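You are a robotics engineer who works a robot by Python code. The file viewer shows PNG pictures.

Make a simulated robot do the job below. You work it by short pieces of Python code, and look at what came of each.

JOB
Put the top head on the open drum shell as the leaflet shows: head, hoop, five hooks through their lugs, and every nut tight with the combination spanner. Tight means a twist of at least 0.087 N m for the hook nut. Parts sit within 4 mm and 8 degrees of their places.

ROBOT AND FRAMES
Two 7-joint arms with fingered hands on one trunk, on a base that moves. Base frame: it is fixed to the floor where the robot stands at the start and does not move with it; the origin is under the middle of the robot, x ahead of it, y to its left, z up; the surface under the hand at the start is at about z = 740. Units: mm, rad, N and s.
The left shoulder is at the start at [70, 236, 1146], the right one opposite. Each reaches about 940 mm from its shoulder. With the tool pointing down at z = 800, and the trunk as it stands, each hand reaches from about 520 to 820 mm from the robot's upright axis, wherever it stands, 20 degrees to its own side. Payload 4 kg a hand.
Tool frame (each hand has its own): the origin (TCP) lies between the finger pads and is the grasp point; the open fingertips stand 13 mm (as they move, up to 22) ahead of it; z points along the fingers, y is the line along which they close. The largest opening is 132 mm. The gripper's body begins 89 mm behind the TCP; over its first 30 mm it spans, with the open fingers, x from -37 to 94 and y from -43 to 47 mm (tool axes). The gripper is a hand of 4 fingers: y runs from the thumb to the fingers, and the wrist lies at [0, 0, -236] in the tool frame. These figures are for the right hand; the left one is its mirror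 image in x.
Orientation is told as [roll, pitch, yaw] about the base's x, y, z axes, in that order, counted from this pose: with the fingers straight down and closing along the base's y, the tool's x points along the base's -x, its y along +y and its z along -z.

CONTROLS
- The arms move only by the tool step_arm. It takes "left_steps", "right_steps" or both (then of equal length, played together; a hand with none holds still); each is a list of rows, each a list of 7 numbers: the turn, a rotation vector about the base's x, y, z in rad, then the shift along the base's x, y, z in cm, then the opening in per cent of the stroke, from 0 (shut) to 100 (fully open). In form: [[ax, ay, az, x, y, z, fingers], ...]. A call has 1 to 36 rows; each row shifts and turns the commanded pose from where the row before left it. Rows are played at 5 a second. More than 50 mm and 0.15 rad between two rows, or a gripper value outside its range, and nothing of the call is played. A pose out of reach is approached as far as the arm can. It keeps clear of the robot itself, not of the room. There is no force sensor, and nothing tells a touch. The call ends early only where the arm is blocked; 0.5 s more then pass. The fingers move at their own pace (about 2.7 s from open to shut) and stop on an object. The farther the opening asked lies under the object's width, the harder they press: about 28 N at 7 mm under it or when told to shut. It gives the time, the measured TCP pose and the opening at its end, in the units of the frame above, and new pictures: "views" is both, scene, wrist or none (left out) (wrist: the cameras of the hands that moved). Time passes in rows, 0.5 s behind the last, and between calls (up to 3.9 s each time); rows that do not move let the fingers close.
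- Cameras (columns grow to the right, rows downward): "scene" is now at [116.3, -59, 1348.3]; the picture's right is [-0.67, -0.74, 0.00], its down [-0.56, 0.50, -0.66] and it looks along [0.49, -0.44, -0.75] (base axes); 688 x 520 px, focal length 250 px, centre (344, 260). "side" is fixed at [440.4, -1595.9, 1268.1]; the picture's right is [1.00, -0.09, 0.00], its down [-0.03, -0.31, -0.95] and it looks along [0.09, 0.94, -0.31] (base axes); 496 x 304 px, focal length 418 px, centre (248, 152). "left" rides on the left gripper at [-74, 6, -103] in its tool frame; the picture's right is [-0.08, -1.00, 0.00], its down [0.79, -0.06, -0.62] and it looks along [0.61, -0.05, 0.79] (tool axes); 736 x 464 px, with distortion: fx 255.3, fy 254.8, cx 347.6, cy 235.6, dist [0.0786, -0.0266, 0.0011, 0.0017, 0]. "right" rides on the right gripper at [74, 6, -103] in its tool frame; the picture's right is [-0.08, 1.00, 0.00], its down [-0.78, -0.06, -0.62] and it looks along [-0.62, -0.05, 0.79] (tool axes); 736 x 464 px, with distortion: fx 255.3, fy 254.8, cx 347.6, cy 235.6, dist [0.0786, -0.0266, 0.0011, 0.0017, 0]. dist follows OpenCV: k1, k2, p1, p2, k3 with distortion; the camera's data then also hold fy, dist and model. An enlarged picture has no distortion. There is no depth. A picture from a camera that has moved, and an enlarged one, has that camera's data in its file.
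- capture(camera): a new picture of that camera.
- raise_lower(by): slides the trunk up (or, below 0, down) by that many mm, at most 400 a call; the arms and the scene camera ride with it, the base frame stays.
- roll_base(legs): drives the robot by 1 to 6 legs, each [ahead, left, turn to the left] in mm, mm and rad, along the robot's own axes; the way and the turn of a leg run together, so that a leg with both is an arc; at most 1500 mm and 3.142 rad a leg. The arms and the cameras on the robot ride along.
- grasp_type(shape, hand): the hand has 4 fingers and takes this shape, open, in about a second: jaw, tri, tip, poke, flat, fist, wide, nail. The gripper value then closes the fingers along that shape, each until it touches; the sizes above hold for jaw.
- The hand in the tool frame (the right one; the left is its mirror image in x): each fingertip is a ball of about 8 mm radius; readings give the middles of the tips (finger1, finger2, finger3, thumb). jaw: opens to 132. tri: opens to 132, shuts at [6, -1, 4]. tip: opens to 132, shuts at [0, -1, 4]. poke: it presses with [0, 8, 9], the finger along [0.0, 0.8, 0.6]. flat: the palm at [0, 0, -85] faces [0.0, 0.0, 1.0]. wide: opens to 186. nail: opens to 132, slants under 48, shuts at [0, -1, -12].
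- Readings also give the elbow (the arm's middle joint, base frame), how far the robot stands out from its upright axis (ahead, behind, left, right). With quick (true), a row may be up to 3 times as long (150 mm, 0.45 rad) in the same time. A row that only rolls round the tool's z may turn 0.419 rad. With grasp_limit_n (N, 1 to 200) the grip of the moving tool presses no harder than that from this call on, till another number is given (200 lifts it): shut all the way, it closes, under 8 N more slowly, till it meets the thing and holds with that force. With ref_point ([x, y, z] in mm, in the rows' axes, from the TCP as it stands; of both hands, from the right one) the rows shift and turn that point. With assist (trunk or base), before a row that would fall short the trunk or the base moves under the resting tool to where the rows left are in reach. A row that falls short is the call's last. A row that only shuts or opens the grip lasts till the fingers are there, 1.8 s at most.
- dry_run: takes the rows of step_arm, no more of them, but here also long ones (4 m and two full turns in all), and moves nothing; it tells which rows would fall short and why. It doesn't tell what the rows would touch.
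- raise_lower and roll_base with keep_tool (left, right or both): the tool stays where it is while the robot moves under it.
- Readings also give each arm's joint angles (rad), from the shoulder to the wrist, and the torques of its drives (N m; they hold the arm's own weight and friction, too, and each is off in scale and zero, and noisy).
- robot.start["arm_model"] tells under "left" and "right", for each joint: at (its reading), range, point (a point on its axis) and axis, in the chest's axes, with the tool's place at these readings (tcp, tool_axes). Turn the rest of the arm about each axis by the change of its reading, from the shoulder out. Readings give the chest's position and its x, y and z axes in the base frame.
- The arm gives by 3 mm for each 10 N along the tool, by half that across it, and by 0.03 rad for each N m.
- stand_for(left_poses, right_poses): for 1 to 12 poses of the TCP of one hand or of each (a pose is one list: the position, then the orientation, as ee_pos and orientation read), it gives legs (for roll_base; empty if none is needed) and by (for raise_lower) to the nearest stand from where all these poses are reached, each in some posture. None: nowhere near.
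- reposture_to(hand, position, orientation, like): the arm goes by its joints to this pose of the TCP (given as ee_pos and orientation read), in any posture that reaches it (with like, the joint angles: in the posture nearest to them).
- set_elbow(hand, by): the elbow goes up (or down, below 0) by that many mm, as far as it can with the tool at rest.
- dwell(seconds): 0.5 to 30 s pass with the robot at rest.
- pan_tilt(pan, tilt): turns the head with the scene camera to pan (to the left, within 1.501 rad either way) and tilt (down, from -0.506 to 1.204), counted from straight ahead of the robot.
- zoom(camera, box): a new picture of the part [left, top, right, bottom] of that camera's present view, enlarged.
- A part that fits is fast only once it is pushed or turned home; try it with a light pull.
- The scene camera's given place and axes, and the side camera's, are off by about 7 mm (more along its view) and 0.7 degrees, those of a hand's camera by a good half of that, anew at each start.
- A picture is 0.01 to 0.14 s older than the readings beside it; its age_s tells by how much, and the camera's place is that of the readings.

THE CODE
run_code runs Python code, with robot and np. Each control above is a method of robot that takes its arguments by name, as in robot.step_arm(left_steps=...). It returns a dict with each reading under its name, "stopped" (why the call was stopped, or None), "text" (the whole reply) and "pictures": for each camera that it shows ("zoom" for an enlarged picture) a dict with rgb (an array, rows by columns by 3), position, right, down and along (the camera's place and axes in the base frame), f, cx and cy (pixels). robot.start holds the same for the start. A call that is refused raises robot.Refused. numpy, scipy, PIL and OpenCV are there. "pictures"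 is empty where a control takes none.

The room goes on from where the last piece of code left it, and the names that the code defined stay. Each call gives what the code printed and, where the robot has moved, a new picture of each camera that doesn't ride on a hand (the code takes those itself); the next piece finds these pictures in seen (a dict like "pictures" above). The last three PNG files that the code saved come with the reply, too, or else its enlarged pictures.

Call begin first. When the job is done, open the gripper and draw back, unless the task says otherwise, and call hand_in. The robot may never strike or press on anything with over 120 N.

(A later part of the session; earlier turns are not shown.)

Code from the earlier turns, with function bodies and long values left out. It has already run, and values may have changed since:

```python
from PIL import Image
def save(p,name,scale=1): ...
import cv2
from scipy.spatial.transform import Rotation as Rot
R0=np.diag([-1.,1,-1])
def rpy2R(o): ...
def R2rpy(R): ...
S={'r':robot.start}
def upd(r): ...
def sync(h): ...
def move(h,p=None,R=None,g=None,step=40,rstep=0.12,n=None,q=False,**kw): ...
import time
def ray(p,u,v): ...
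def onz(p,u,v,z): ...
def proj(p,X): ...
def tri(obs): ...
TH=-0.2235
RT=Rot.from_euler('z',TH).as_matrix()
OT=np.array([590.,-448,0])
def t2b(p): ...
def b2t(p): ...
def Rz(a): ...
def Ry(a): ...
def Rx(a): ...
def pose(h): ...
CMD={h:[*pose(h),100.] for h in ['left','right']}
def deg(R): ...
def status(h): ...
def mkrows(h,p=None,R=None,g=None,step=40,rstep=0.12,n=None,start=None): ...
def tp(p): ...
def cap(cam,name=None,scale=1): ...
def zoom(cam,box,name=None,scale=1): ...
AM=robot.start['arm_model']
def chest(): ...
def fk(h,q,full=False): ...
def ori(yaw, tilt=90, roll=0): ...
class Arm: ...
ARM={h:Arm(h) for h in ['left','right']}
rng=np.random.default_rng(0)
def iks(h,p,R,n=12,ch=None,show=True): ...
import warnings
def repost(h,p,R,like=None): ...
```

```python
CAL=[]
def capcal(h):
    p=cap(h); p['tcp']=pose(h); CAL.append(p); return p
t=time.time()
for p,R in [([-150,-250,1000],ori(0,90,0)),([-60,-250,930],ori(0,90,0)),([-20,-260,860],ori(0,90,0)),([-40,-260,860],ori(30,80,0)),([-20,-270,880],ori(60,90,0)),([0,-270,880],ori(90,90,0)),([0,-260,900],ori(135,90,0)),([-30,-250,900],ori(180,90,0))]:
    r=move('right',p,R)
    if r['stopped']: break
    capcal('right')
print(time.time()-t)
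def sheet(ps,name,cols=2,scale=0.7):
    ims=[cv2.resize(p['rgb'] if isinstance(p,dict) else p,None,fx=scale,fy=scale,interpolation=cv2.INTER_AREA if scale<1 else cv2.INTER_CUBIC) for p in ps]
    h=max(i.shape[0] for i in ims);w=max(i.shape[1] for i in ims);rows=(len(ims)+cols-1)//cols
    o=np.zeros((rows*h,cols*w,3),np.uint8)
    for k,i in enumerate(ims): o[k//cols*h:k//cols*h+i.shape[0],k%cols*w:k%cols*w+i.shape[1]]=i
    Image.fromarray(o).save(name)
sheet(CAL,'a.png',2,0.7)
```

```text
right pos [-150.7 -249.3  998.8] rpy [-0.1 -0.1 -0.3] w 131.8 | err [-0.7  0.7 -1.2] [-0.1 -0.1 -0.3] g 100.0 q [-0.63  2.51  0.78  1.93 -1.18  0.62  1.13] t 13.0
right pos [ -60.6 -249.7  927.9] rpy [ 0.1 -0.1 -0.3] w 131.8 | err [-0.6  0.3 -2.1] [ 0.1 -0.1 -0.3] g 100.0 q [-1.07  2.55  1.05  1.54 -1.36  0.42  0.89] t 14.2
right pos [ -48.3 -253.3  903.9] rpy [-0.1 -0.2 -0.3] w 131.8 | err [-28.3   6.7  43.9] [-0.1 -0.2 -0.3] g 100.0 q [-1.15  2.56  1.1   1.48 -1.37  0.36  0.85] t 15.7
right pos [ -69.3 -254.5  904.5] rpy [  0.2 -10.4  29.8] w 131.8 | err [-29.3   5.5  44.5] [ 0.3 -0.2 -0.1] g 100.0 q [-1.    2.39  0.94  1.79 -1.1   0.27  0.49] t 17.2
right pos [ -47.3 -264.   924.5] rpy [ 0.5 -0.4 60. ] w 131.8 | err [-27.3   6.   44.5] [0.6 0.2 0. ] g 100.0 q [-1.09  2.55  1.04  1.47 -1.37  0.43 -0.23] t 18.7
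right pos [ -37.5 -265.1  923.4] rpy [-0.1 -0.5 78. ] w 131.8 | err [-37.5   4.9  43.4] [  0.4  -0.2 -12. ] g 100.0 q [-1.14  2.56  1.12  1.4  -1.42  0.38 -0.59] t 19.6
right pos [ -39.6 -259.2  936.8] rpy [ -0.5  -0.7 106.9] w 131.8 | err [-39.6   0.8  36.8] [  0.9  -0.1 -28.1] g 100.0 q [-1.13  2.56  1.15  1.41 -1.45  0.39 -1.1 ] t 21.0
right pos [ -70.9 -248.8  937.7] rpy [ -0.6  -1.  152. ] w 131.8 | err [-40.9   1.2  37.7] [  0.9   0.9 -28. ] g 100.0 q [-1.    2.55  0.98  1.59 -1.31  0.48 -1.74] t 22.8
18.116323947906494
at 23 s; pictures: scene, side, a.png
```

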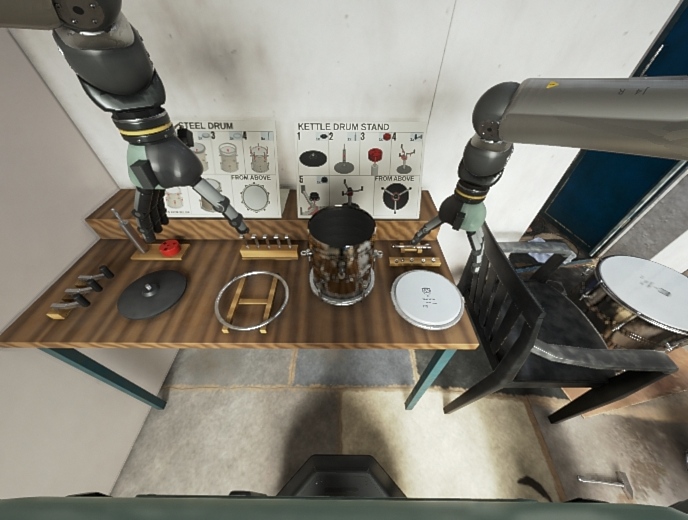

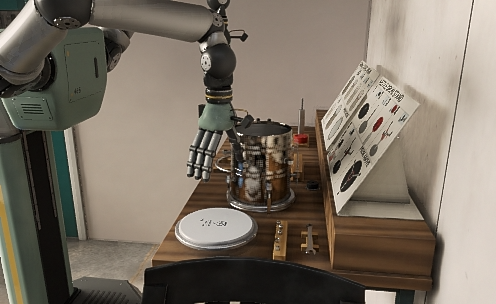

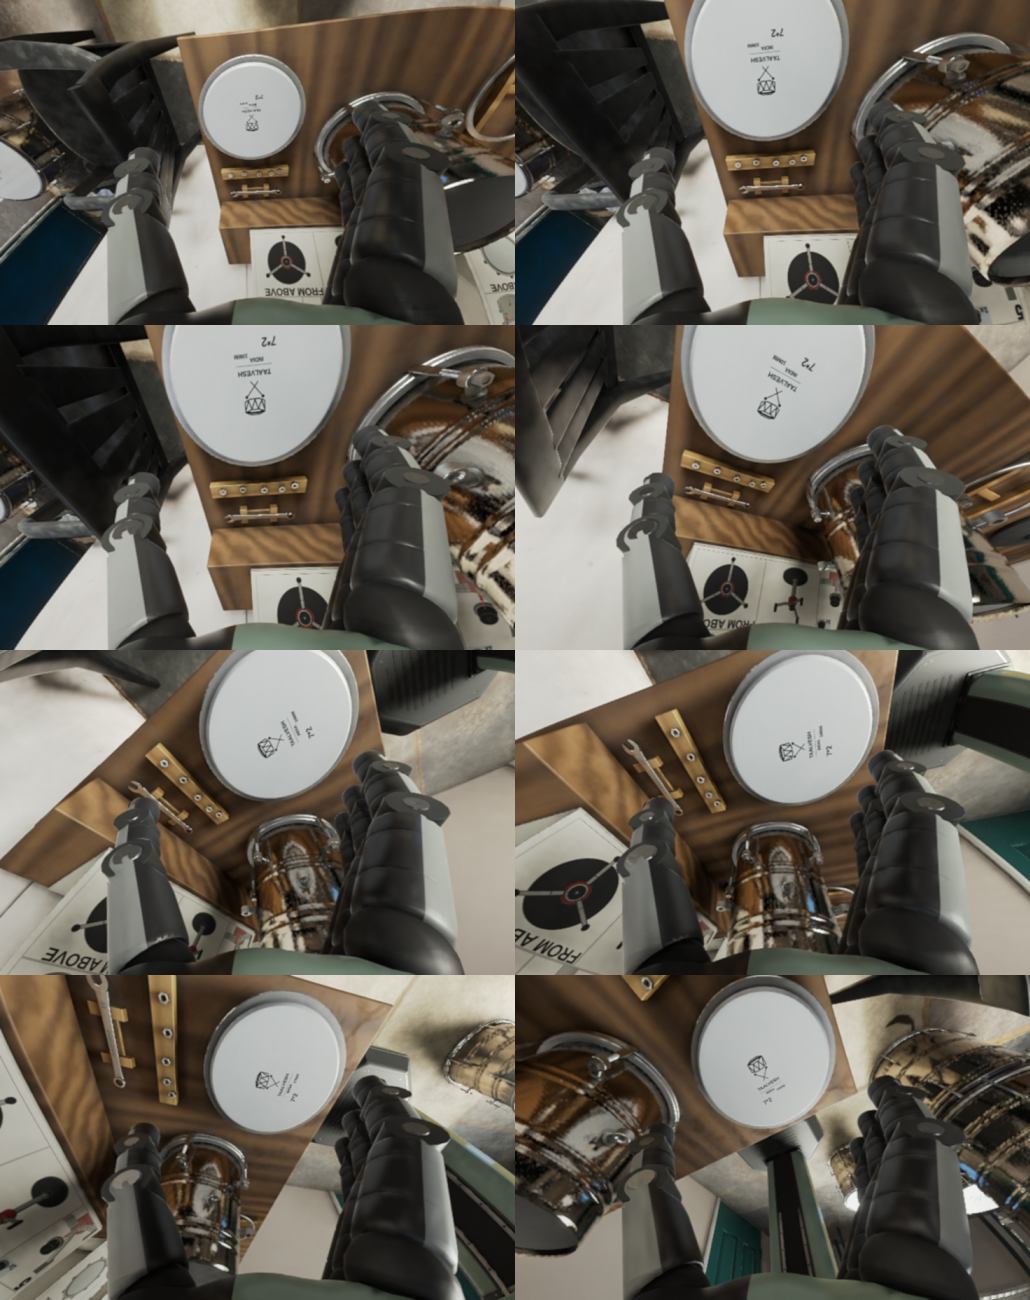

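```python
print(r['text']); print(r.keys())
sync('right')
rows,_=mkrows('right',[0,-250,850])
d=robot.dry_run(right_steps=rows); print(d.keys()); print(d['text'])
rows,_=mkrows('right',[-100,-250,950])
d=robot.dry_run(right_steps=rows); print(d.keys()); print(d['text'])
```

```text
time_s: 22.8
left_ee_pos: [484.5, -166.7, 1081.1]
left_orientation: [0.001, 0.002, -0.226]
left_grip_width: 132.0
left_shape: jaw
left_fingertips: [[-23.3, 73.4, 4.5], [-0.4, 73.7, 5.2], [23.5, 73.0, 5.8], [0.2, -75.8, 4.8]]
left_joint angles: [2.632, 0.634, -2.281, 1.862, -1.386, 0.766, -2.147]
left_joint torques: [14.92, -6.46, 7.84, -5.0, 0.15, -0.25, -0.08]
left_elbow: [277.3, 52.6, 1391.1]
right_ee_pos: [465.7, -674.9, 937.7]
right_orientation: [-0.011, -0.018, 2.43]
right_grip_width: 131.8
right_shape: jaw
right_fingertips: [[22.6, 74.1, 5.0], [0.4, 74.0, 5.2], [-22.4, 74.1, 4.7], [-0.2, -74.9, 4.1]]
right_joint angles: [-0.997, 2.548, 0.979, 1.587, -1.306, 0.48, -1.738]
right_joint torques: [20.67, 4.92, 8.73, -4.2, -0.1, 0.32, 0.2]
right_elbow: [190.8, -776.3, 1294.1]
right joints allow a turn about the tool's z of: [4.712, -1.222]
trunk travel left (down, up): [-625.0, 315.0]
robot x, y, heading: [-38.6, -308.1, -0.222]
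stands out: [668.0, 288.0, 504.0, 492.0]
chest position: [-36.0, -308.5, 1143.9]
chest axes: [[0.9748, -0.2232, -0.0034], [0.2232, 0.9748, 0.0001], [0.0033, -0.0008, 1.0]]
head pan, tilt: [0.0, 0.799]
dict_keys(['stopped', 'text', 'time_s', 'left_ee_pos', 'left_orientation', 'left_grip_width', 'left_shape', 'left_fingertips', 'left_joint angles', 'left_joint torques', 'left_elbow', 'right_ee_pos', 'right_orientation', 'right_grip_width', 'right_shape', 'right_fingertips', 'right_joint angles', 'right_joint torques', 'right_elbow', "right joints allow a turn about the tool's z of", 'trunk travel left (down, up)', 'robot x, y, heading', 'stands out', 'chest position', 'chest axes', 'head pan, tilt', 'pictures'])
dict_keys(['stopped', 'text', 'right hand would fall short', 'right fingertips at the last pose, as now bent (base frame)', 'pictures'])
right hand would fall short: row 2, 3 (row 2: joint 1, 2 at its end (1 is at the shoulder); short by 38.0 mm and 0.0 rad; another posture of the arm reaches the last pose; with assist the robot looks for a place from which the rows are in reach)
right fingertips at the last pose, as now bent (base frame): [[505.0, -764.0, 843.0], [487.0, -748.0, 843.0], [470.0, -733.0, 844.0], [585.0, -636.0, 846.0]]
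dict_keys(['stopped', 'text', 'every row is in reach', 'right fingertips at the last pose, as now bent (base frame)', 'pictures'])
every row is in reach
right fingertips at the last pose, as now bent (base frame): [[407.0, -741.0, 943.0], [390.0, -726.0, 943.0], [372.0, -711.0, 944.0], [487.0, -614.0, 946.0]]
at 23 s; pictures: scene, side
```

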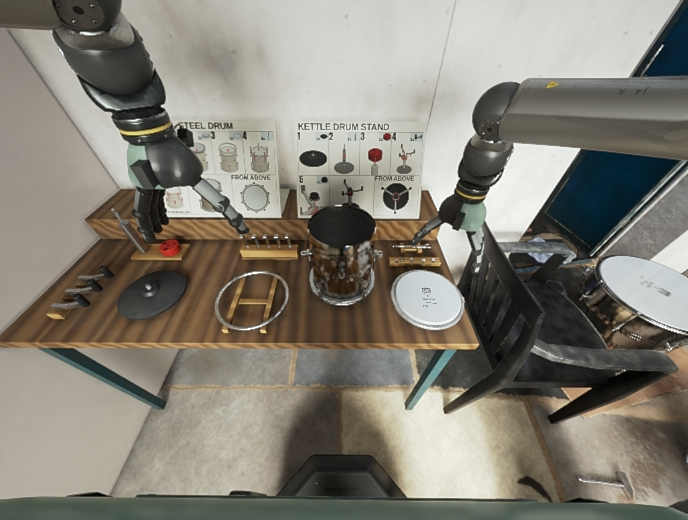

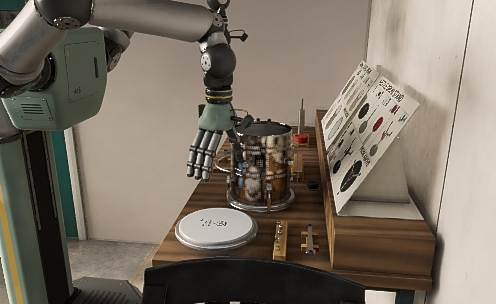

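```python
class Trouble(Exception): pass
KNOWN=set(S['r'].keys())|{"left joints allow a turn about the tool's z of","right joints allow a turn about the tool's z of"}
def play(rowsd,newd,check=True,q=False,**kw):
    N=len(next(iter(rowsd.values())))
    for i in range(0,N,36):
        args={h+'_steps':rowsd[h][i:i+36] for h in rowsd}
        if check:
            d=robot.dry_run(**args)
            if 'every row is in reach' not in d:
                if i>0:
                    for h in rowsd: sync(h)
                raise Trouble('dry: '+d['text'][:500])
        r=upd(robot.step_arm(**args,**kw))
        extra={k:r[k] for k in r if k not in KNOWN}
        if r['stopped'] or any('short' in k for k in extra):
            for h in rowsd: sync(h); CMD[h][2]=args[h+'_steps'][-1][6]; status(h)
            raise Trouble(str(r['stopped'])+str(extra))
        if extra: print(extra)
    for h in rowsd:
        CMD[h]=newd[h]
        if not q: status(h)
    return r
def move(h,p=None,R=None,g=None,step=40,rstep=0.12,n=None,**kw):
    rows,new=mkrows(h,p,R,g,step,rstep,n)
    return play({h:rows},{h:new},**kw)
def rel(h,d=(0,0,0),dR=None,**kw):
    return move(h,CMD[h][0]+np.array(d,float),None if dR is None else dR@CMD[h][1],**kw)
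def path(h,wps,step=40,rstep=0.12,**kw):
    rows=[];st=CMD[h]
    for w in wps:
        w=list(w)+[None]*(4-len(w)); rr,st=mkrows(h,w[0],w[1],w[2],step,rstep,w[3],st); rows+=rr
    return play({h:rows},{h:st},**kw)
def move2(L,Rr,step=40,rstep=0.12,n=None,**kw):
    L=list(L)+[None]*(3-len(L));Rr=list(Rr)+[None]*(3-len(Rr))
    if n is None: n=max(len(mkrows('left',*L,step,rstep)[0]),len(mkrows('right',*Rr,step,rstep)[0]))
    a,na=mkrows('left',*L,n=n); b,nb=mkrows('right',*Rr,n=n)
    return play({'left':a,'right':b},{'left':na,'right':nb},**kw)
move('right',[-200,-350,1030],ori(90))
o=iks('right',[-200,-350,1030],ori(90),n=30)
```

```text
right pos [-198.7 -351.1 1027.7] rpy [-0.3  0.  89.9] w 131.8 | err [ 1.3 -1.1 -2.3] [-0.  -0.3 -0.1] g 100.0 q [-0.34  2.33  0.53  2.02 -1.27  0.65 -0.68] t 25.2
  q [-0.29  2.4   0.42  2.02 -1.16  0.69 -0.67] margin 0.16 elbow [-474. -460. 1392.] (from current)
  q [ 2.68  0.9  -2.42  1.98 -1.45  0.59 -0.74] margin 0.02 elbow [-453. -495. 1343.] 
  q [ 2.62 -0.38  2.28  2.04  0.94  0.75  0.02] margin 0.02 elbow [-395. -128. 1423.]
at 25 s; pictures: scene, side
```

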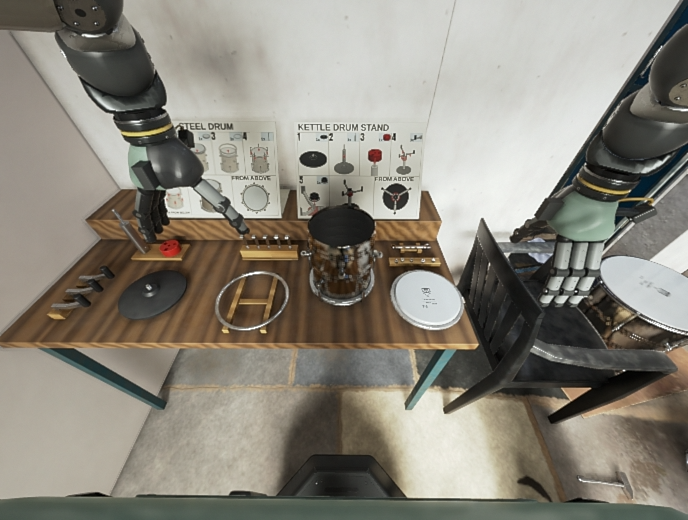

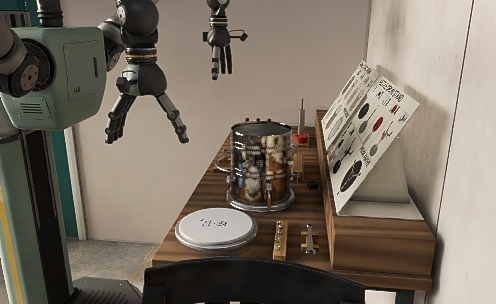

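```python
ims=[];ims2=[]
for sh,g in [('jaw',8),('tip',8),('nail',8),('nail',30),('tri',8),('wide',100)]:
    r=upd(robot.grasp_type(shape=sh,hand='right')); CMD['right'][2]=100
    r=move('right',g=g,q=True); r=move('right',g=g,n=4,q=True)
    print(sh,g,r['right_grip_width'],r['right_fingertips'])
    ims.append(zoom('side',[90,80,200,150])); ims2.append(cap('right'))
sheet(ims,'a.png',2,1.0); sheet(ims2,'b.png',2,0.7)
```

```text
jaw 8 10.5 [[23.8, 13.0, 4.1], [0.2, 12.5, 4.6], [-22.8, 12.7, 5.2], [0.5, -14.7, 4.4]]
tip 8 9.9 [[23.3, 97.0, -8.3], [-0.2, 13.1, 4.6], [-22.8, 103.0, -12.8], [0.2, -15.7, 3.6]]
nail 8 10.3 [[23.2, 101.9, -12.0], [0.0, 13.4, -10.7], [-22.9, 103.0, -11.8], [0.3, -15.5, -12.5]]
nail 30 38.5 [[22.9, 101.4, -11.4], [-0.2, 27.5, -11.1], [-23.1, 100.2, -10.2], [0.4, -30.0, -11.9]]
tri 8 9.5 [[23.0, 12.8, 5.3], [-0.5, 12.8, 4.3], [-22.7, 101.4, -11.5], [0.7, -15.8, 4.6]]
wide 100 185.6 [[22.7, 101.2, -11.5], [-0.6, 101.7, -13.2], [-22.8, 103.0, -12.3], [0.2, -101.0, -16.2]]
at 53 s; pictures: scene, side, a.png, b.png
```

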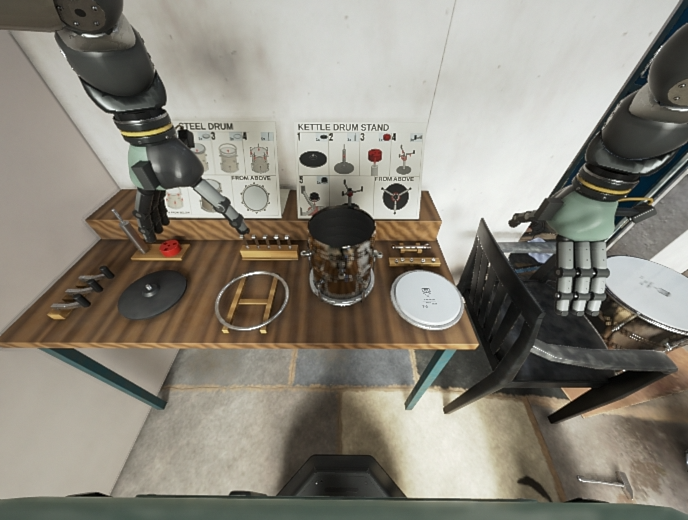

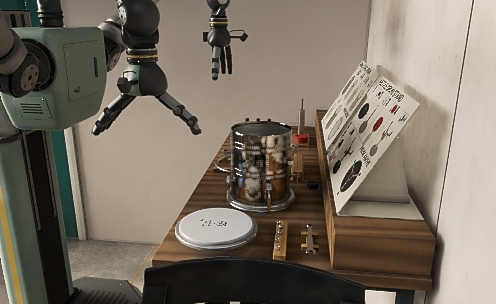

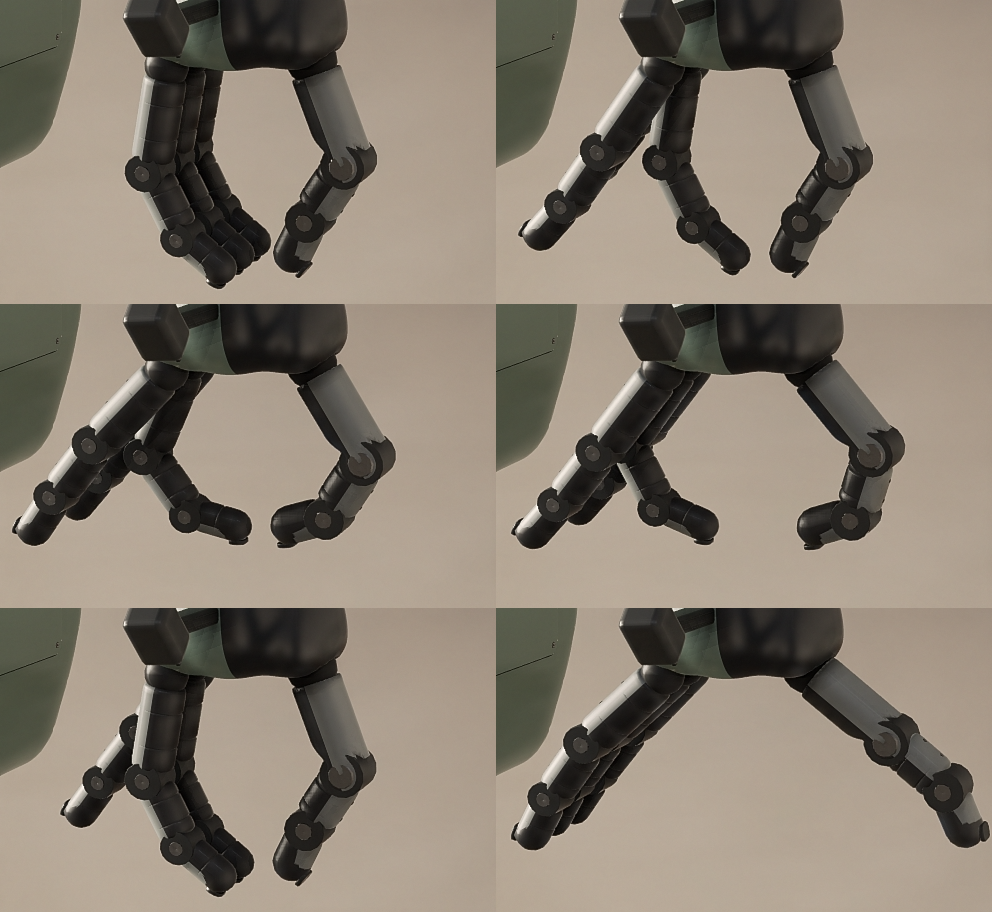

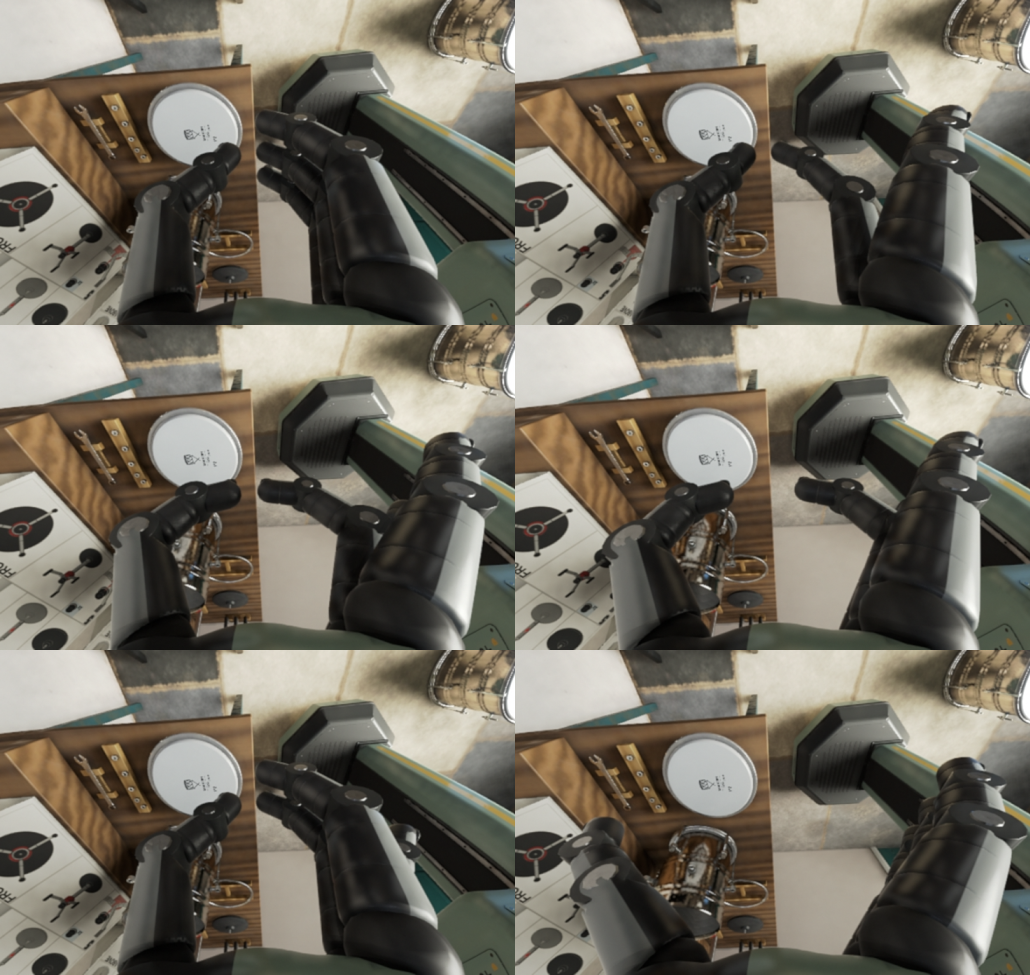

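```python
r=upd(robot.grasp_type(shape='jaw',hand='right')); CMD['right'][2]=100
def trunk(by,keep=None):
    kw={} if keep is None else {'keep_tool':keep}
    r=upd(robot.raise_lower(by=by,**kw))
    if r['stopped']: print('STOPPED',r['stopped'])
    for h in ['left','right']: sync(h); status(h)
    return r
trunk(80)
o=iks('right',[-150,-300,1020],ori(45,85),n=30)
```

```text
left pos [-164.   249.7 1160.4] rpy [ 0.2  0.2 -0.1] w 132.0 | err [0. 0. 0.] [0. 0. 0.] g 100.0 q [ 2.62  0.63 -2.28  1.86 -1.38  0.76 -2.14] t 55.5
right pos [-198.1 -350.4 1107.4] rpy [ 0.   0.1 89.8] w 131.1 | err [0. 0. 0.] [0. 0. 0.] g 100 q [-0.33  2.34  0.51  2.02 -1.26  0.66 -0.69] t 55.5
  q [-0.62  2.36  0.58  2.   -1.01  0.45  0.27] margin 0.20 elbow [-404. -468. 1422.] (from current)
  q [ 2.22  0.95 -2.09  1.96 -1.37  0.33  0.18] margin 0.10 elbow [-388. -504. 1348.]
at 56 s; pictures: scene, side
```

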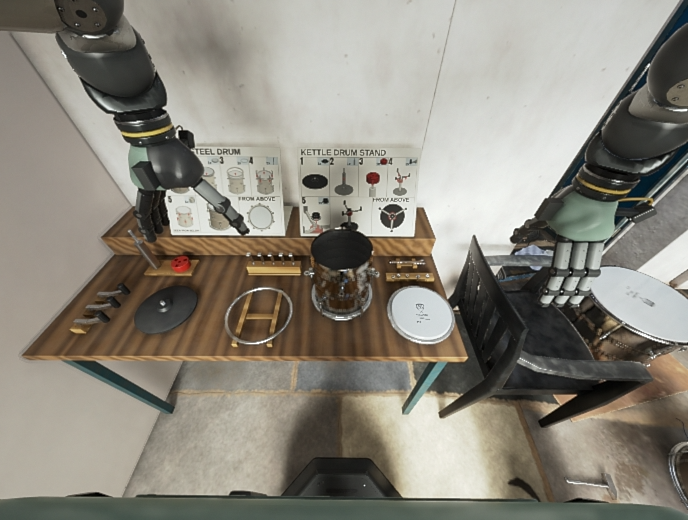

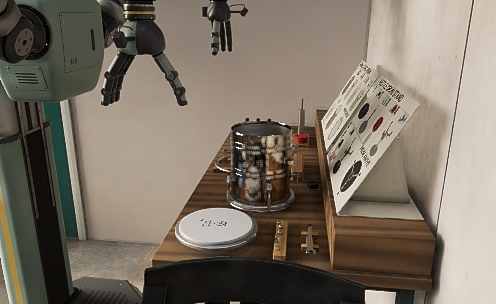

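```python
CALS=[cap('scene'),cap('side')]
repost('right',[-170,-320,1050],ori(45,80),like=[2.2,0.9,-2.1,1.96,-1.3,0.33,0.18])
for p,R in [([-120,-280,960],ori(20,65,0)),([-60,-260,900],ori(0,70,0)),([0,-260,860],ori(0,90,0)),([0,-270,860],ori(40,85,0)),([-20,-280,900],ori(45,65,-30)),([-60,-270,900],ori(-15,70,-20))]:
    move('right',p,R); capcal('right')
move('right',[-150,-300,1000],ori(0,80,0))
print(iks('left',[-100,250,950],ori(0,80,180)))
```

```text
right pos [-170.  -320.5 1049.1] rpy [ 0.2 -9.9 45.2] w 131.1 | err [ 0.  -0.5 -0.9] [0.1 0.2 0.3] g 100 q [ 2.48  1.06 -2.27  2.06 -1.31  0.39  0.15] t 62.2
right pos [-121.1 -279.6  959.2] rpy [  0.2 -24.8  19.7] w 131.1 | err [-1.1  0.4 -0.8] [ 0.1  0.3 -0.2] g 100 q [ 2.12  1.13 -2.17  2.18 -1.02 -0.14  0.65] t 63.6
right pos [ -59.4 -258.9  898.3] rpy [  0.1 -19.9  -0. ] w 131.1 | err [ 0.6  1.1 -1.7] [ 0.1  0.1 -0. ] g 100 q [ 1.91  0.81 -2.14  1.9  -1.02 -0.18  1.04] t 64.6
right pos [  -0.8 -259.   860.7] rpy [0.3 0.1 0. ] w 131.1 | err [-0.8  1.   0.7] [0.3 0.1 0. ] g 100 q [ 1.76  0.45 -2.17  1.19 -1.14  0.35  0.76] t 65.8
right pos [  -1.2 -269.3  859.5] rpy [ 0.1 -4.9 40.2] w 131.1 | err [-1.2  0.7 -0.5] [-0.   0.1  0.2] g 100 q [ 1.8   0.55 -2.18  1.31 -1.04  0.3   0.09] t 67.5
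right pos [ -21.1 -280.4  901.3] rpy [-13.4 -21.5  77.8] w 131.1 | err [-1.1 -0.4  1.3] [-0.  -0.3  0.2] g 100 q [ 1.87  0.94 -2.15  1.68 -0.78  0.15 -0.54] t 69.0
right pos [ -61.2 -269.5  900.5] rpy [ -7.2 -18.6   6.1] w 131.1 | err [-1.2  0.5  0.5] [-0.1  0.1 -0.1] g 100 q [ 1.86  0.78 -2.04  1.88 -1.18 -0.23  0.98] t 71.7
right pos [-150.4 -299.6 1000. ] rpy [  0.2 -10.5  -0.1] w 131.1 | err [-0.4  0.4  0. ] [ 0.2 -0.5 -0. ] g 100 q [ 2.22  0.98 -2.11  2.11 -1.32  0.15  1.07] t 72.9
  q [ 1.97  0.8  -2.01  1.9  -1.27  0.06  1.07] margin 0.20 elbow [-330.  465. 1312.] (from current)
  q [-0.89  2.49  0.71  1.94 -0.95  0.19  1.17] margin 0.08 elbow [-337.  430. 1384.] 
[(array([ 1.971,  0.804, -2.007,  1.901, -1.266,  0.061,  1.073]), np.float64(0.20008505319968894), array([-330.173,  465.269, 1312.19 ]), 0), (array([-0.894,  2.487,  0.714,  1.94 , -0.945,  0.187,  1.174]), np.float64(0.0783320355470778), array([-336.841,  430.217, 1384.235]), 2)]
at 73 s; pictures: scene, side
```

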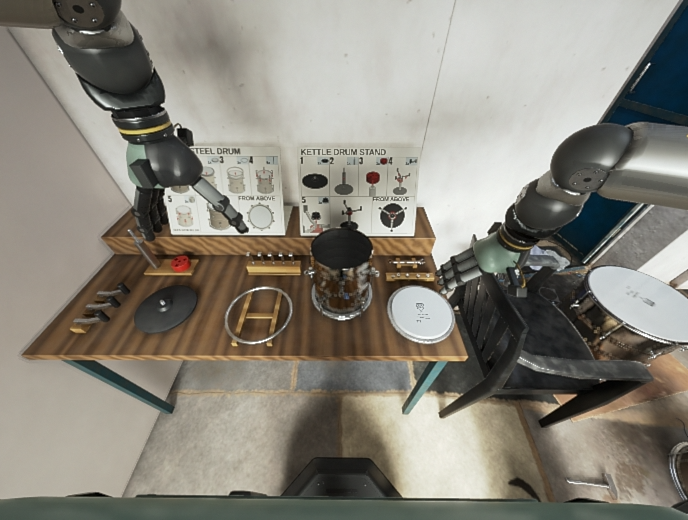

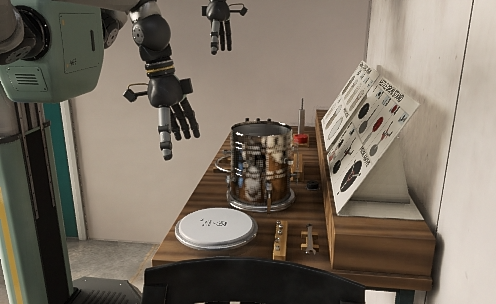

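```python
for p,R in [([-60,260,980],ori(0,90,0)),([-40,270,920],ori(45,90,0)),([-20,280,900],ori(90,90,0)),([-20,280,920],ori(135,90,0)),([-60,270,920],ori(0,90,180)),([0,270,900],ori(0,75,180)),([30,280,900],ori(-30,70,180)),([0,300,930],ori(-50,65,210)),([-80,280,980],ori(-20,60,180)),([-60,280,880],ori(15,70,200)),([-150,300,1000],ori(0,80,180))]:
    move('left',p,R); capcal('left')
sheet([c for c in CAL if c['cam']=='left'],'a.png',3,0.5)
```

```text
left pos [-60.5 259.4 980.2] rpy [ 0.2  0.1 -0.1] w 132.0 | err [-0.5 -0.6  0.2] [ 0.2  0.1 -0.1] g 100.0 q [ 2.14  0.58 -2.27  1.58 -1.2   0.46 -2.22] t 75.2
left pos [-40.6 269.2 920.4] rpy [ 0.1  0.  45. ] w 132.0 | err [-0.6 -0.8  0.4] [0. 0. 0.] g 100.0 q [ 1.94  0.59 -2.18  1.46 -1.21  0.35 -1.52] t 77.1
left pos [-21.1 279.5 899.4] rpy [ 0.1 -0.2 90.4] w 132.0 | err [-1.1 -0.5 -0.6] [0.2 0.1 0.4] g 100.0 q [ 1.82  0.58 -2.06  1.32 -1.28  0.28 -0.84] t 79.0
left pos [-21.  279.3 919.8] rpy [  0.1  -0.2 135.1] w 132.0 | err [-1.  -0.7 -0.2] [0.1 0.2 0.1] g 100.0 q [ 1.87  0.58 -2.08  1.32 -1.3   0.32 -0.06] t 80.8
left pos [-60.3 268.3 920.9] rpy [  -0.3   -0.2 -179.9] w 132.0 | err [-0.3 -1.7  0.9] [0.3 0.2 0.1] g 100.0 q [ 1.89  0.66 -2.05  1.54 -1.31  0.26  0.85] t 82.6
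left pos [ -1.6 268.8 899. ] rpy [  -0.2   14.6 -179.9] w 132.0 | err [-1.6 -1.2 -1. ] [0.2 0.4 0.1] g 100.0 q [ 1.84  0.7  -2.06  1.57 -1.09  0.01  0.87] t 83.7
left pos [ 28.  280.2 899.2] rpy [ -0.4  19.8 150. ] w 132.0 | err [-2.   0.2 -0.8] [0.4 0.  0.1] g 100.0 q [ 1.85  0.76 -2.12  1.48 -0.88  0.15  0.24] t 85.4
left pos [ -1.9 300.4 930.7] rpy [-13.3  21.4  97.8] w 132.0 | err [-1.9  0.4  0.7] [ 0.1 -0.1  0.4] g 100.0 q [ 1.93  0.93 -2.15  1.57 -0.85  0.3  -0.67] t 87.5
left pos [-82.4 278.9 980.2] rpy [  0.1  29.7 160.2] w 132.0 | err [-2.4 -1.1  0.2] [0.  0.3 0.2] g 100.0 q [ 2.    1.16 -1.98  2.11 -1.04 -0.15  0.57] t 89.8
left pos [-62.1 279.8 880.4] rpy [ -7.1  18.3 174. ] w 132.0 | err [-2.1 -0.2  0.4] [0.1 0.4 0.2] g 100.0 q [ 1.82  0.82 -2.05  1.87 -1.14 -0.26  0.93] t 91.1
left pos [-149.6  299.5 1001.6] rpy [ -0.1   9.9 179.9] w 132.0 | err [ 0.4 -0.5  1.6] [ 0.1  0.1 -0.1] g 100.0 q [ 2.22  1.   -2.08  2.09 -1.36  0.16  1.05] t 92.4
at 92 s; pictures: scene, side, a.png
```

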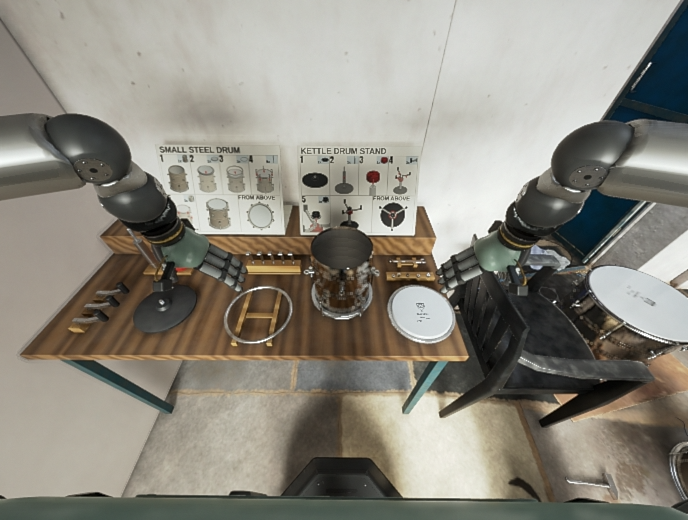

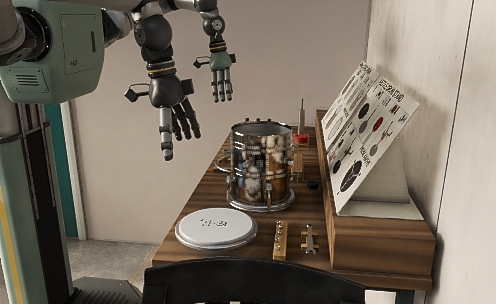

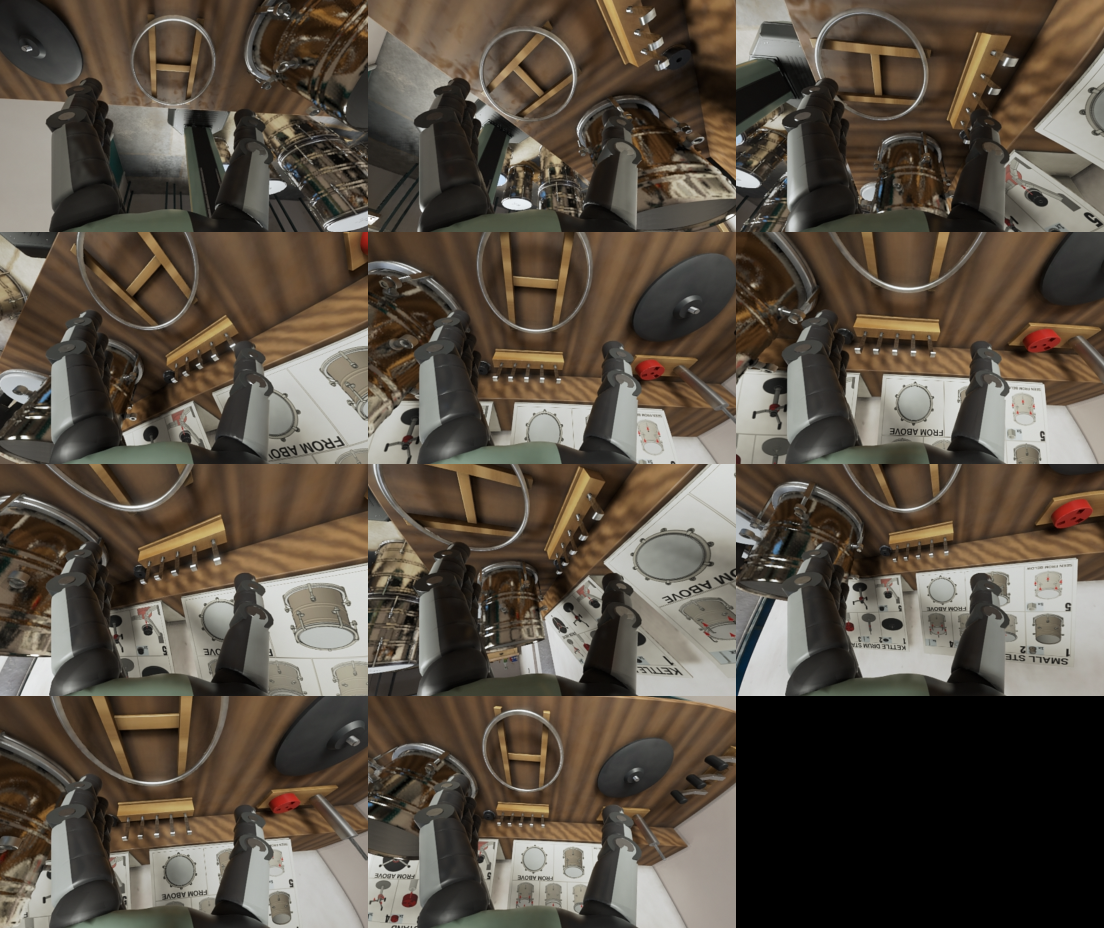

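```python
from scipy.sparse import lil_matrix
CALS+= [cap('scene'),zoom('scene',[230,140,470,345]),zoom('side',[160,60,430,280]),zoom('side',[165,190,345,280])]
def rays(p,uv):
    uv=np.asarray(uv,float).reshape(-1,2)
    if 'dist' in p and p['dist'] is not None:
        K=np.array([[p['f'],0,p['cx']],[0,p.get('fy',p['f']),p['cy']],[0,0,1.]])
        xy=cv2.undistortPointsIter(uv.reshape(-1,1,2),K,np.array(p['dist'],float),None,None,(cv2.TERM_CRITERIA_COUNT,30,1e-9)).reshape(-1,2)
    else: xy=(uv-[p['cx'],p['cy']])/p['f']
    return xy
def camR(p):
    M=np.stack([p['right'],p['down'],p['along']],1); U,_,Vt=np.linalg.svd(M); return U@Vt
def plane_view(p,o,e1,e2,w,h,res):
    a,b=np.meshgrid(np.arange(w)*res,np.arange(h)*res); X=o+a.reshape(-1,1)*e1+b.reshape(-1,1)*e2
    Xc=(X-p['position'])@camR(p); ok=(Xc[:,2]>10)&(np.hypot(Xc[:,0],Xc[:,1])<1.75*Xc[:,2])
    uv=proj(p,X).astype(np.float32); uv[~ok]=-10; uv=uv.reshape(h,w,2)
    return cv2.remap(p['rgb'],uv[...,0],uv[...,1],cv2.INTER_CUBIC),uv
def handmask(p):
    m=np.full(p['rgb'].shape[:2],255,np.uint8)
    if p['cam'] in('left','right'):
        if p['cam']=='right':
            cv2.fillPoly(m,[np.array([[140,464],[140,280],[175,200],[235,200],[245,320],[290,440],[450,420],[470,240],[495,135],[560,135],[650,215],[660,464]])],0)
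        else:
            cv2.fillPoly(m,[np.array([[85,464],[85,230],[150,145],[210,145],[235,240],[250,400],[410,410],[460,300],[460,210],[525,210],[555,300],[555,464]])],0)
        m[415:]=0
    return m
sift=cv2.SIFT_create(contrastThreshold=0.015)
ALL=CAL+CALS
FE=[]
for p in ALL:
    m=handmask(p); fs=[]
    for (o,e1,e2,w,h,res) in [(np.array([-230,520,745.]),np.array([0,-1.,0]),np.array([1.,0,0]),1250,600,0.72),(np.array([190,620,810.]),np.array([0,-1.,0]),np.array([0.5,0,0.866]),1250,400,0.8)]:
        im,uv=plane_view(p,o,e1,e2,w,h,res); mk=cv2.remap(m,uv[...,0],uv[...,1],cv2.INTER_NEAREST); mk=cv2.erode(mk,np.ones((15,15),np.uint8))
        k,d=sift.detectAndCompute(cv2.cvtColor(im,cv2.COLOR_RGB2GRAY),mk)
        if d is None or len(k)<3: fs.append(None); continue
        xy=np.array([kk.pt for kk in k])-0.25; X=o+xy[:,:1]*res*e1+xy[:,1:]*res*e2
        fs.append((xy,d,proj(p,X)))
    FE.append(fs)
par={}
def find(a):
    while par.setdefault(a,a)!=a: a=par[a]
    return a
bf=cv2.BFMatcher()
for pl in range(2):
  for i in range(len(ALL)):
    for j in range(i):
        A,B=FE[i][pl],FE[j][pl]
        if A is None or B is None: continue
        for m1,m2 in bf.knnMatch(A[1],B[1],k=2):
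            if m1.distance<0.7*m2.distance and np.linalg.norm(A[0][m1.queryIdx]-B[0][m1.trainIdx])<70:
                par[find((pl,i,tuple(A[2][m1.queryIdx].round(2))))]=find((pl,j,tuple(B[2][m1.trainIdx].round(2))))
tr={}
for a in list(par): tr.setdefault(find(a),[]).append(a)
TR=[]
for t in tr.values():
    ids=[a[1] for a in t]
    if len(t)>=3 and len(set(ids))==len(ids):
        X,e=tri([(ALL[a[1]],*a[2]) for a in t])
        ds=np.array([ray(ALL[a[1]],*a[2])[1] for a in t])
        if e.max()<12 and (ds@ds.T).min()<0.98 and not(np.hypot(X[0],X[1])<125): TR.append((X,[(a[1],a[2]) for a in t]))
print(len(TR),np.bincount([i for X,t in TR for i,_ in t]))
```

```text
733 [ 90 115 119 139 100 102 112  54 241 126  65  82 160 126  24  32  59  91  63 104 107 137 220 100 168 257 100 267 297 164  20]
at 92 s; pictures: 155_zoom.png, 156_zoom.png, 157_zoom.png
```

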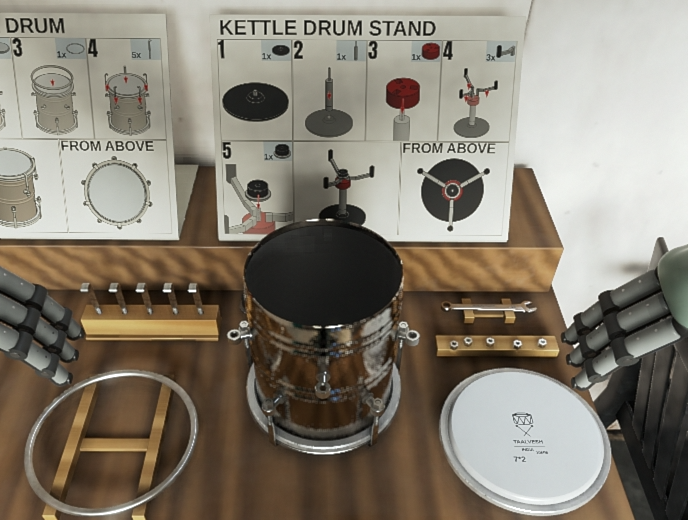

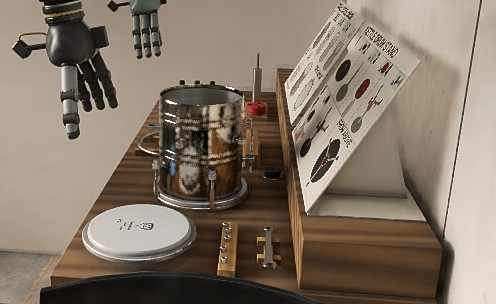

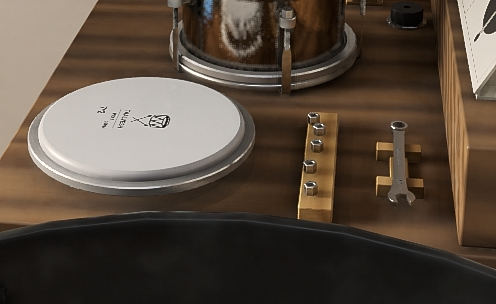

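```python
def blank(): Image.new('RGB',(8,8)).save('z.png')
# check the pixel convention between normal and enlarged pictures
for cam,box in [('right',[230,60,414,176]),('scene',[300,150,414.67,236.67]),('side',[180,200,262.67,250.67])]:
    a=cap(cam); b=zoom(cam,box)
    hh,ww=b['rgb'].shape[:2]; u,v=np.meshgrid(np.arange(ww),np.arange(hh))
    X=b['position']+100*(np.c_[rays(b,np.c_[u.ravel(),v.ravel()]),np.ones(u.size)]@camR(b).T)
    uv=proj(a,X).astype(np.float32).reshape(hh,ww,2); w=cv2.remap(a['rgb'],uv[...,0],uv[...,1],cv2.INTER_CUBIC)
    g1=cv2.cvtColor(w,cv2.COLOR_RGB2GRAY).astype(np.float32); g2=cv2.GaussianBlur(cv2.cvtColor(b['rgb'],cv2.COLOR_RGB2GRAY).astype(np.float32),(0,0),3)
    cc,W=cv2.findTransformECC(g2,g1,np.eye(2,3,dtype=np.float32),cv2.MOTION_TRANSLATION)
    print(cam,b['f']/a['f'],cc,W[:,2],W[:,2]/(b['f']/a['f']-1),b['along']@a['along'],b['cx'],b['cy'])
blank()
```

```text
right 4.052878965922444 0.9974419778418196 [-1.775 -2.152] [-0.581 -0.705] 1.00006371 469.3 696.5
scene 5.997603833865814 0.9763911009882659 [-2.592 -2.028] [-0.519 -0.406] 0.9999189299999998 263.9 659.7
side 5.996408045977011 0.9790159711598659 [-2.506 -2.742] [-0.502 -0.549] 0.99999909 407.8 -287.8
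at 92 s; pictures: z.png
```

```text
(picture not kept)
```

```python
for p in ALL: p['cx']-=.5;p['cy']-=.5
cams=['left','right','scene','side']
def BA(TR,ALL,sp=0.8,sr=0.002):
    nV=len(ALL); vi=np.array([i for X,t in TR for i,_ in t]); pi=np.array([k for k,(X,t) in enumerate(TR) for _ in t])
    xy=np.array([rays(ALL[i],uv)[0] for X,t in TR for i,uv in t]); f=np.array([min(ALL[i]['f'],500) for i in vi])
    Rc=np.array([camR(p) for p in ALL]); Pc=np.array([p['position'] for p in ALL]); ci=np.array([cams.index(p['cam']) for p in ALL])
    lever=np.array([Rc[k].T@(p['position']-p['tcp'][0]) if 'tcp' in p else np.zeros(3) for k,p in enumerate(ALL)])
    sig=np.array([[sr]*3+[sp]*3 if p['cam']!='side' else [1e-5]*3+[.01]*3 for p in ALL])
    x=np.r_[np.zeros(24+6*nV),np.array([X for X,t in TR]).ravel()]
    def res(x):
        M=x[:24].reshape(4,6);V=x[24:24+6*nV].reshape(nV,6);X=x[24+6*nV:].reshape(-1,3)
        Rv=Rot.from_rotvec(V[:,:3]).as_matrix()
        R=Rc@Rv@Rot.from_rotvec(M[ci,:3]).as_matrix(); P=Pc+np.einsum('nij,nj->ni',Rc,M[ci,3:]+V[:,3:]+np.cross(V[:,:3],lever))
        Y=np.einsum('nji,nj->ni',R[vi],X[pi]-P[vi]); e=(Y[:,:2]/Y[:,2:]-xy)*f[:,None]/0.4
        return e,np.r_[(V/sig).ravel(),(M/np.array([.01]*3+[5]*3)).ravel()]
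    import scipy.sparse as sps, scipy.sparse.linalg as spl
    n=len(vi)
    for it in range(25):
        e,pr=res(x); w=1/np.sqrt(1+(e**2).sum(1)/2); rows=[];cols=[];vals=[]
        for grp,base,idx,stride in [(6,0,ci[vi],6),(6,24,vi,6),(3,24+6*nV,pi,3)]:
            for k in range(grp):
                d=np.zeros_like(x); eps=1e-6 if (grp==6 and k<3) else 1e-3; d[base+np.unique(idx)*stride+k]=eps
                J=(res(x+d)[0]-e)/eps*w[:,None]
                for c in range(2): rows.append(2*np.arange(n)+c);cols.append(base+idx*stride+k);vals.append(J[:,c])
        rows.append(2*n+np.arange(6*nV+24));cols.append(np.r_[24+np.arange(6*nV),np.arange(24)]);vals.append(np.r_[1/sig.ravel(),np.tile(1/np.array([.01]*3+[5]*3),4)])
        J=sps.csr_matrix((np.concatenate(vals),(np.concatenate(rows),np.concatenate(cols))),shape=(2*n+6*nV+24,len(x)))
        H=(J.T@J+1e-6*sps.eye(len(x))).tocsc(); x=x-spl.spsolve(H,J.T@np.r_[(e*w[:,None]).ravel(),pr])
    lu=spl.splu(H); sd=np.array([np.sqrt(lu.solve(np.eye(len(x),1,-k).ravel())[k]) for k in range(24)]).reshape(4,6)
    e,_=res(x); return x[:24].reshape(4,6),x[24:24+6*nV].reshape(nV,6),x[24+6*nV:].reshape(-1,3),e*0.4,sd,lever
M,V,XP,e,sd,lever=BA(TR,ALL)
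print(np.median(np.linalg.norm(e,axis=1)),(np.linalg.norm(e,axis=1)>2).mean())
for k,c in enumerate(cams): print(c,np.degrees(M[k,:3]),M[k,3:],'+-',np.degrees(sd[k,:3]),sd[k,3:])
print(V[:25].std(0)*[1000,1000,1000,1,1,1])
zz=XP[(XP[:,2]<780)&(XP[:,0]<170),2]; print(np.histogram(zz,bins=np.arange(730,780,1.0)))
blank()
```

```text
0.2068648690384623 0.03436605050768029
left [-0.26   0.013  0.139] [ 1.406 -4.054 -3.715] +- [0.064 0.065 0.059] [0.432 0.795 0.736]
right [-0.042  0.207 -0.243] [-3.838 -0.847  3.024] +- [0.06  0.056 0.056] [0.376 0.734 0.75 ]
scene [ 0.392 -0.167 -0.57 ] [ 2.623  1.649 -3.169] +- [0.113 0.09  0.082] [1.058 1.547 1.041]
side [ 0.199  0.151 -0.269] [ 3.285 -0.259  6.3  ] +- [0.053 0.067 0.065] [1.379 1.368 1.333]
[0.609 0.845 0.693 0.52  0.459 0.504]
(array([ 0,  0,  0,  0,  0,  0,  1,  3,  7, 12,  6,  6,  9,  2,  5,  3,  5,  7,  6,  3,  3,  9,  1, 11, 13,  5,  8,  5,  2,  3,  4,  7,  2,  0,  0,  1,  0,  0,
        1,  2,  1,  1,  0,  1,  2,  1,  0, 16, 71]), array([730., 731., 732., 733., 734., 735., 736., 737., 738., 739., 740., 741., 742., 743., 744., 745., 746., 747., 748., 749., 750., 751., 752., 753., 754.,
       755., 756., 757., 758., 759., 760., 761., 762., 763., 764., 765., 766., 767., 768., 769., 770., 771., 772., 773., 774., 775., 776., 777., 778., 779.]))
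at 92 s; pictures: z.png
```

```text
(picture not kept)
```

```python
MOUNT={c:M[k].copy() for k,c in enumerate(cams)}
def fix(p,v=None,lev=None):
    p=dict(p); R=camR(p); m=MOUNT[p['cam']]; v=np.zeros(6) if v is None else v; lev=np.zeros(3) if lev is None else lev
    p['raw']=(p['position'].copy(),R.copy())
    p['position']=p['position']+R@(m[3:]+v[3:]+np.cross(v[:3],lev)); R=R@Rot.from_rotvec(v[:3]).as_matrix()@Rot.from_rotvec(m[:3]).as_matrix()
    p['right'],p['down'],p['along']=R.T; return p
CF=[fix(p,V[k],lever[k]) for k,p in enumerate(ALL)]
def _fin(p,cam):
    p=tp(p); p['cam']=cam; p['cx']-=.5; p['cy']-=.5; p=fix(p)
    if cam in('left','right'): p['tcp']=pose(cam)
    return p
def cap(cam,name=None,scale=1):
    p=_fin(robot.capture(camera=cam)['pictures'][cam],cam)
    if name: save(p,name,scale)
    return p
def zoom(cam,box,name=None,scale=1):
    p=_fin(robot.zoom(camera=cam,box=[float(b) for b in box])['pictures']['zoom'],cam)
    if name: save(p,name,scale)
    return p
def look(cam,X,mag=6,name=None,scale=1,base=None):
    b=base if base is not None else cap(cam); u,v=proj(b,np.array(X,float))[0]; H,W=b['rgb'].shape[:2]; w,h=W/mag/2,H/mag/2
    u=np.clip(u,w,W-w);v=np.clip(v,h,H-h)
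    return zoom(cam,[u-w,v-h,u+w,v+h],name,scale)
def topview(p,c,z,half=120,res=0.4,grid=20):
    n=int(2*half/res); im,_=plane_view(p,np.array([c[0]+half,c[1]+half,z],float),np.array([0,-1.,0]),np.array([-1.,0,0]),n,n,res); im=im.copy()
    if grid:
        for k in range(int(np.ceil((c[1]-half)/grid)),int((c[1]+half)//grid)+1):
            x=int(round((c[1]+half-k*grid)/res)); cv2.line(im,(x,0),(x,8),(0,255,0),1); cv2.putText(im,str(k*grid),(x-12,20),0,0.35,(0,255,0),1)
            for j in range(int(np.ceil((c[0]-half)/grid)),int((c[0]+half)//grid)+1):
                y=int(round((c[0]+half-j*grid)/res)); cv2.circle(im,(x,y),1,(0,255,0),-1)
        for j in range(int(np.ceil((c[0]-half)/grid)),int((c[0]+half)//grid)+1):
            y=int(round((c[0]+half-j*grid)/res)); cv2.putText(im,str(j*grid),(0,y+4),0,0.35,(0,255,0),1)
    return im
def draw(p,pts,col=(0,255,0),im=None,line=True,r=1):
    im=p['rgb'].copy() if im is None else im; uv=proj(p,pts)
    if line: cv2.polylines(im,[np.round(uv*16).astype(np.int32)],False,col,1,cv2.LINE_AA,4)
    else:
        for a in uv: cv2.circle(im,tuple(int(x) for x in np.round(a*16)),r*16,col,-1,cv2.LINE_AA,4)
    return im
def circ(c,r,n=120,R=np.eye(3)): 
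    a=np.linspace(0,2*np.pi,n); return np.array(c,float)+(np.c_[np.cos(a),np.sin(a),0*a]*r)@R.T
sheet([topview(CF[0],[-96,-237],778,res=.5),topview(CF[6],[-96,-237],778,res=.5),topview(CF[14],[-96,250],760,res=.5),topview(CF[16],[-96,250],760,res=.5)],'a.png',2,1)
look('side',[-96,-237,760],5,'b.png',2)
look('scene',[0,0,880],3,'c.png',1.3)
```

```text
at 92 s; pictures: a.png, b.png, c.png
```

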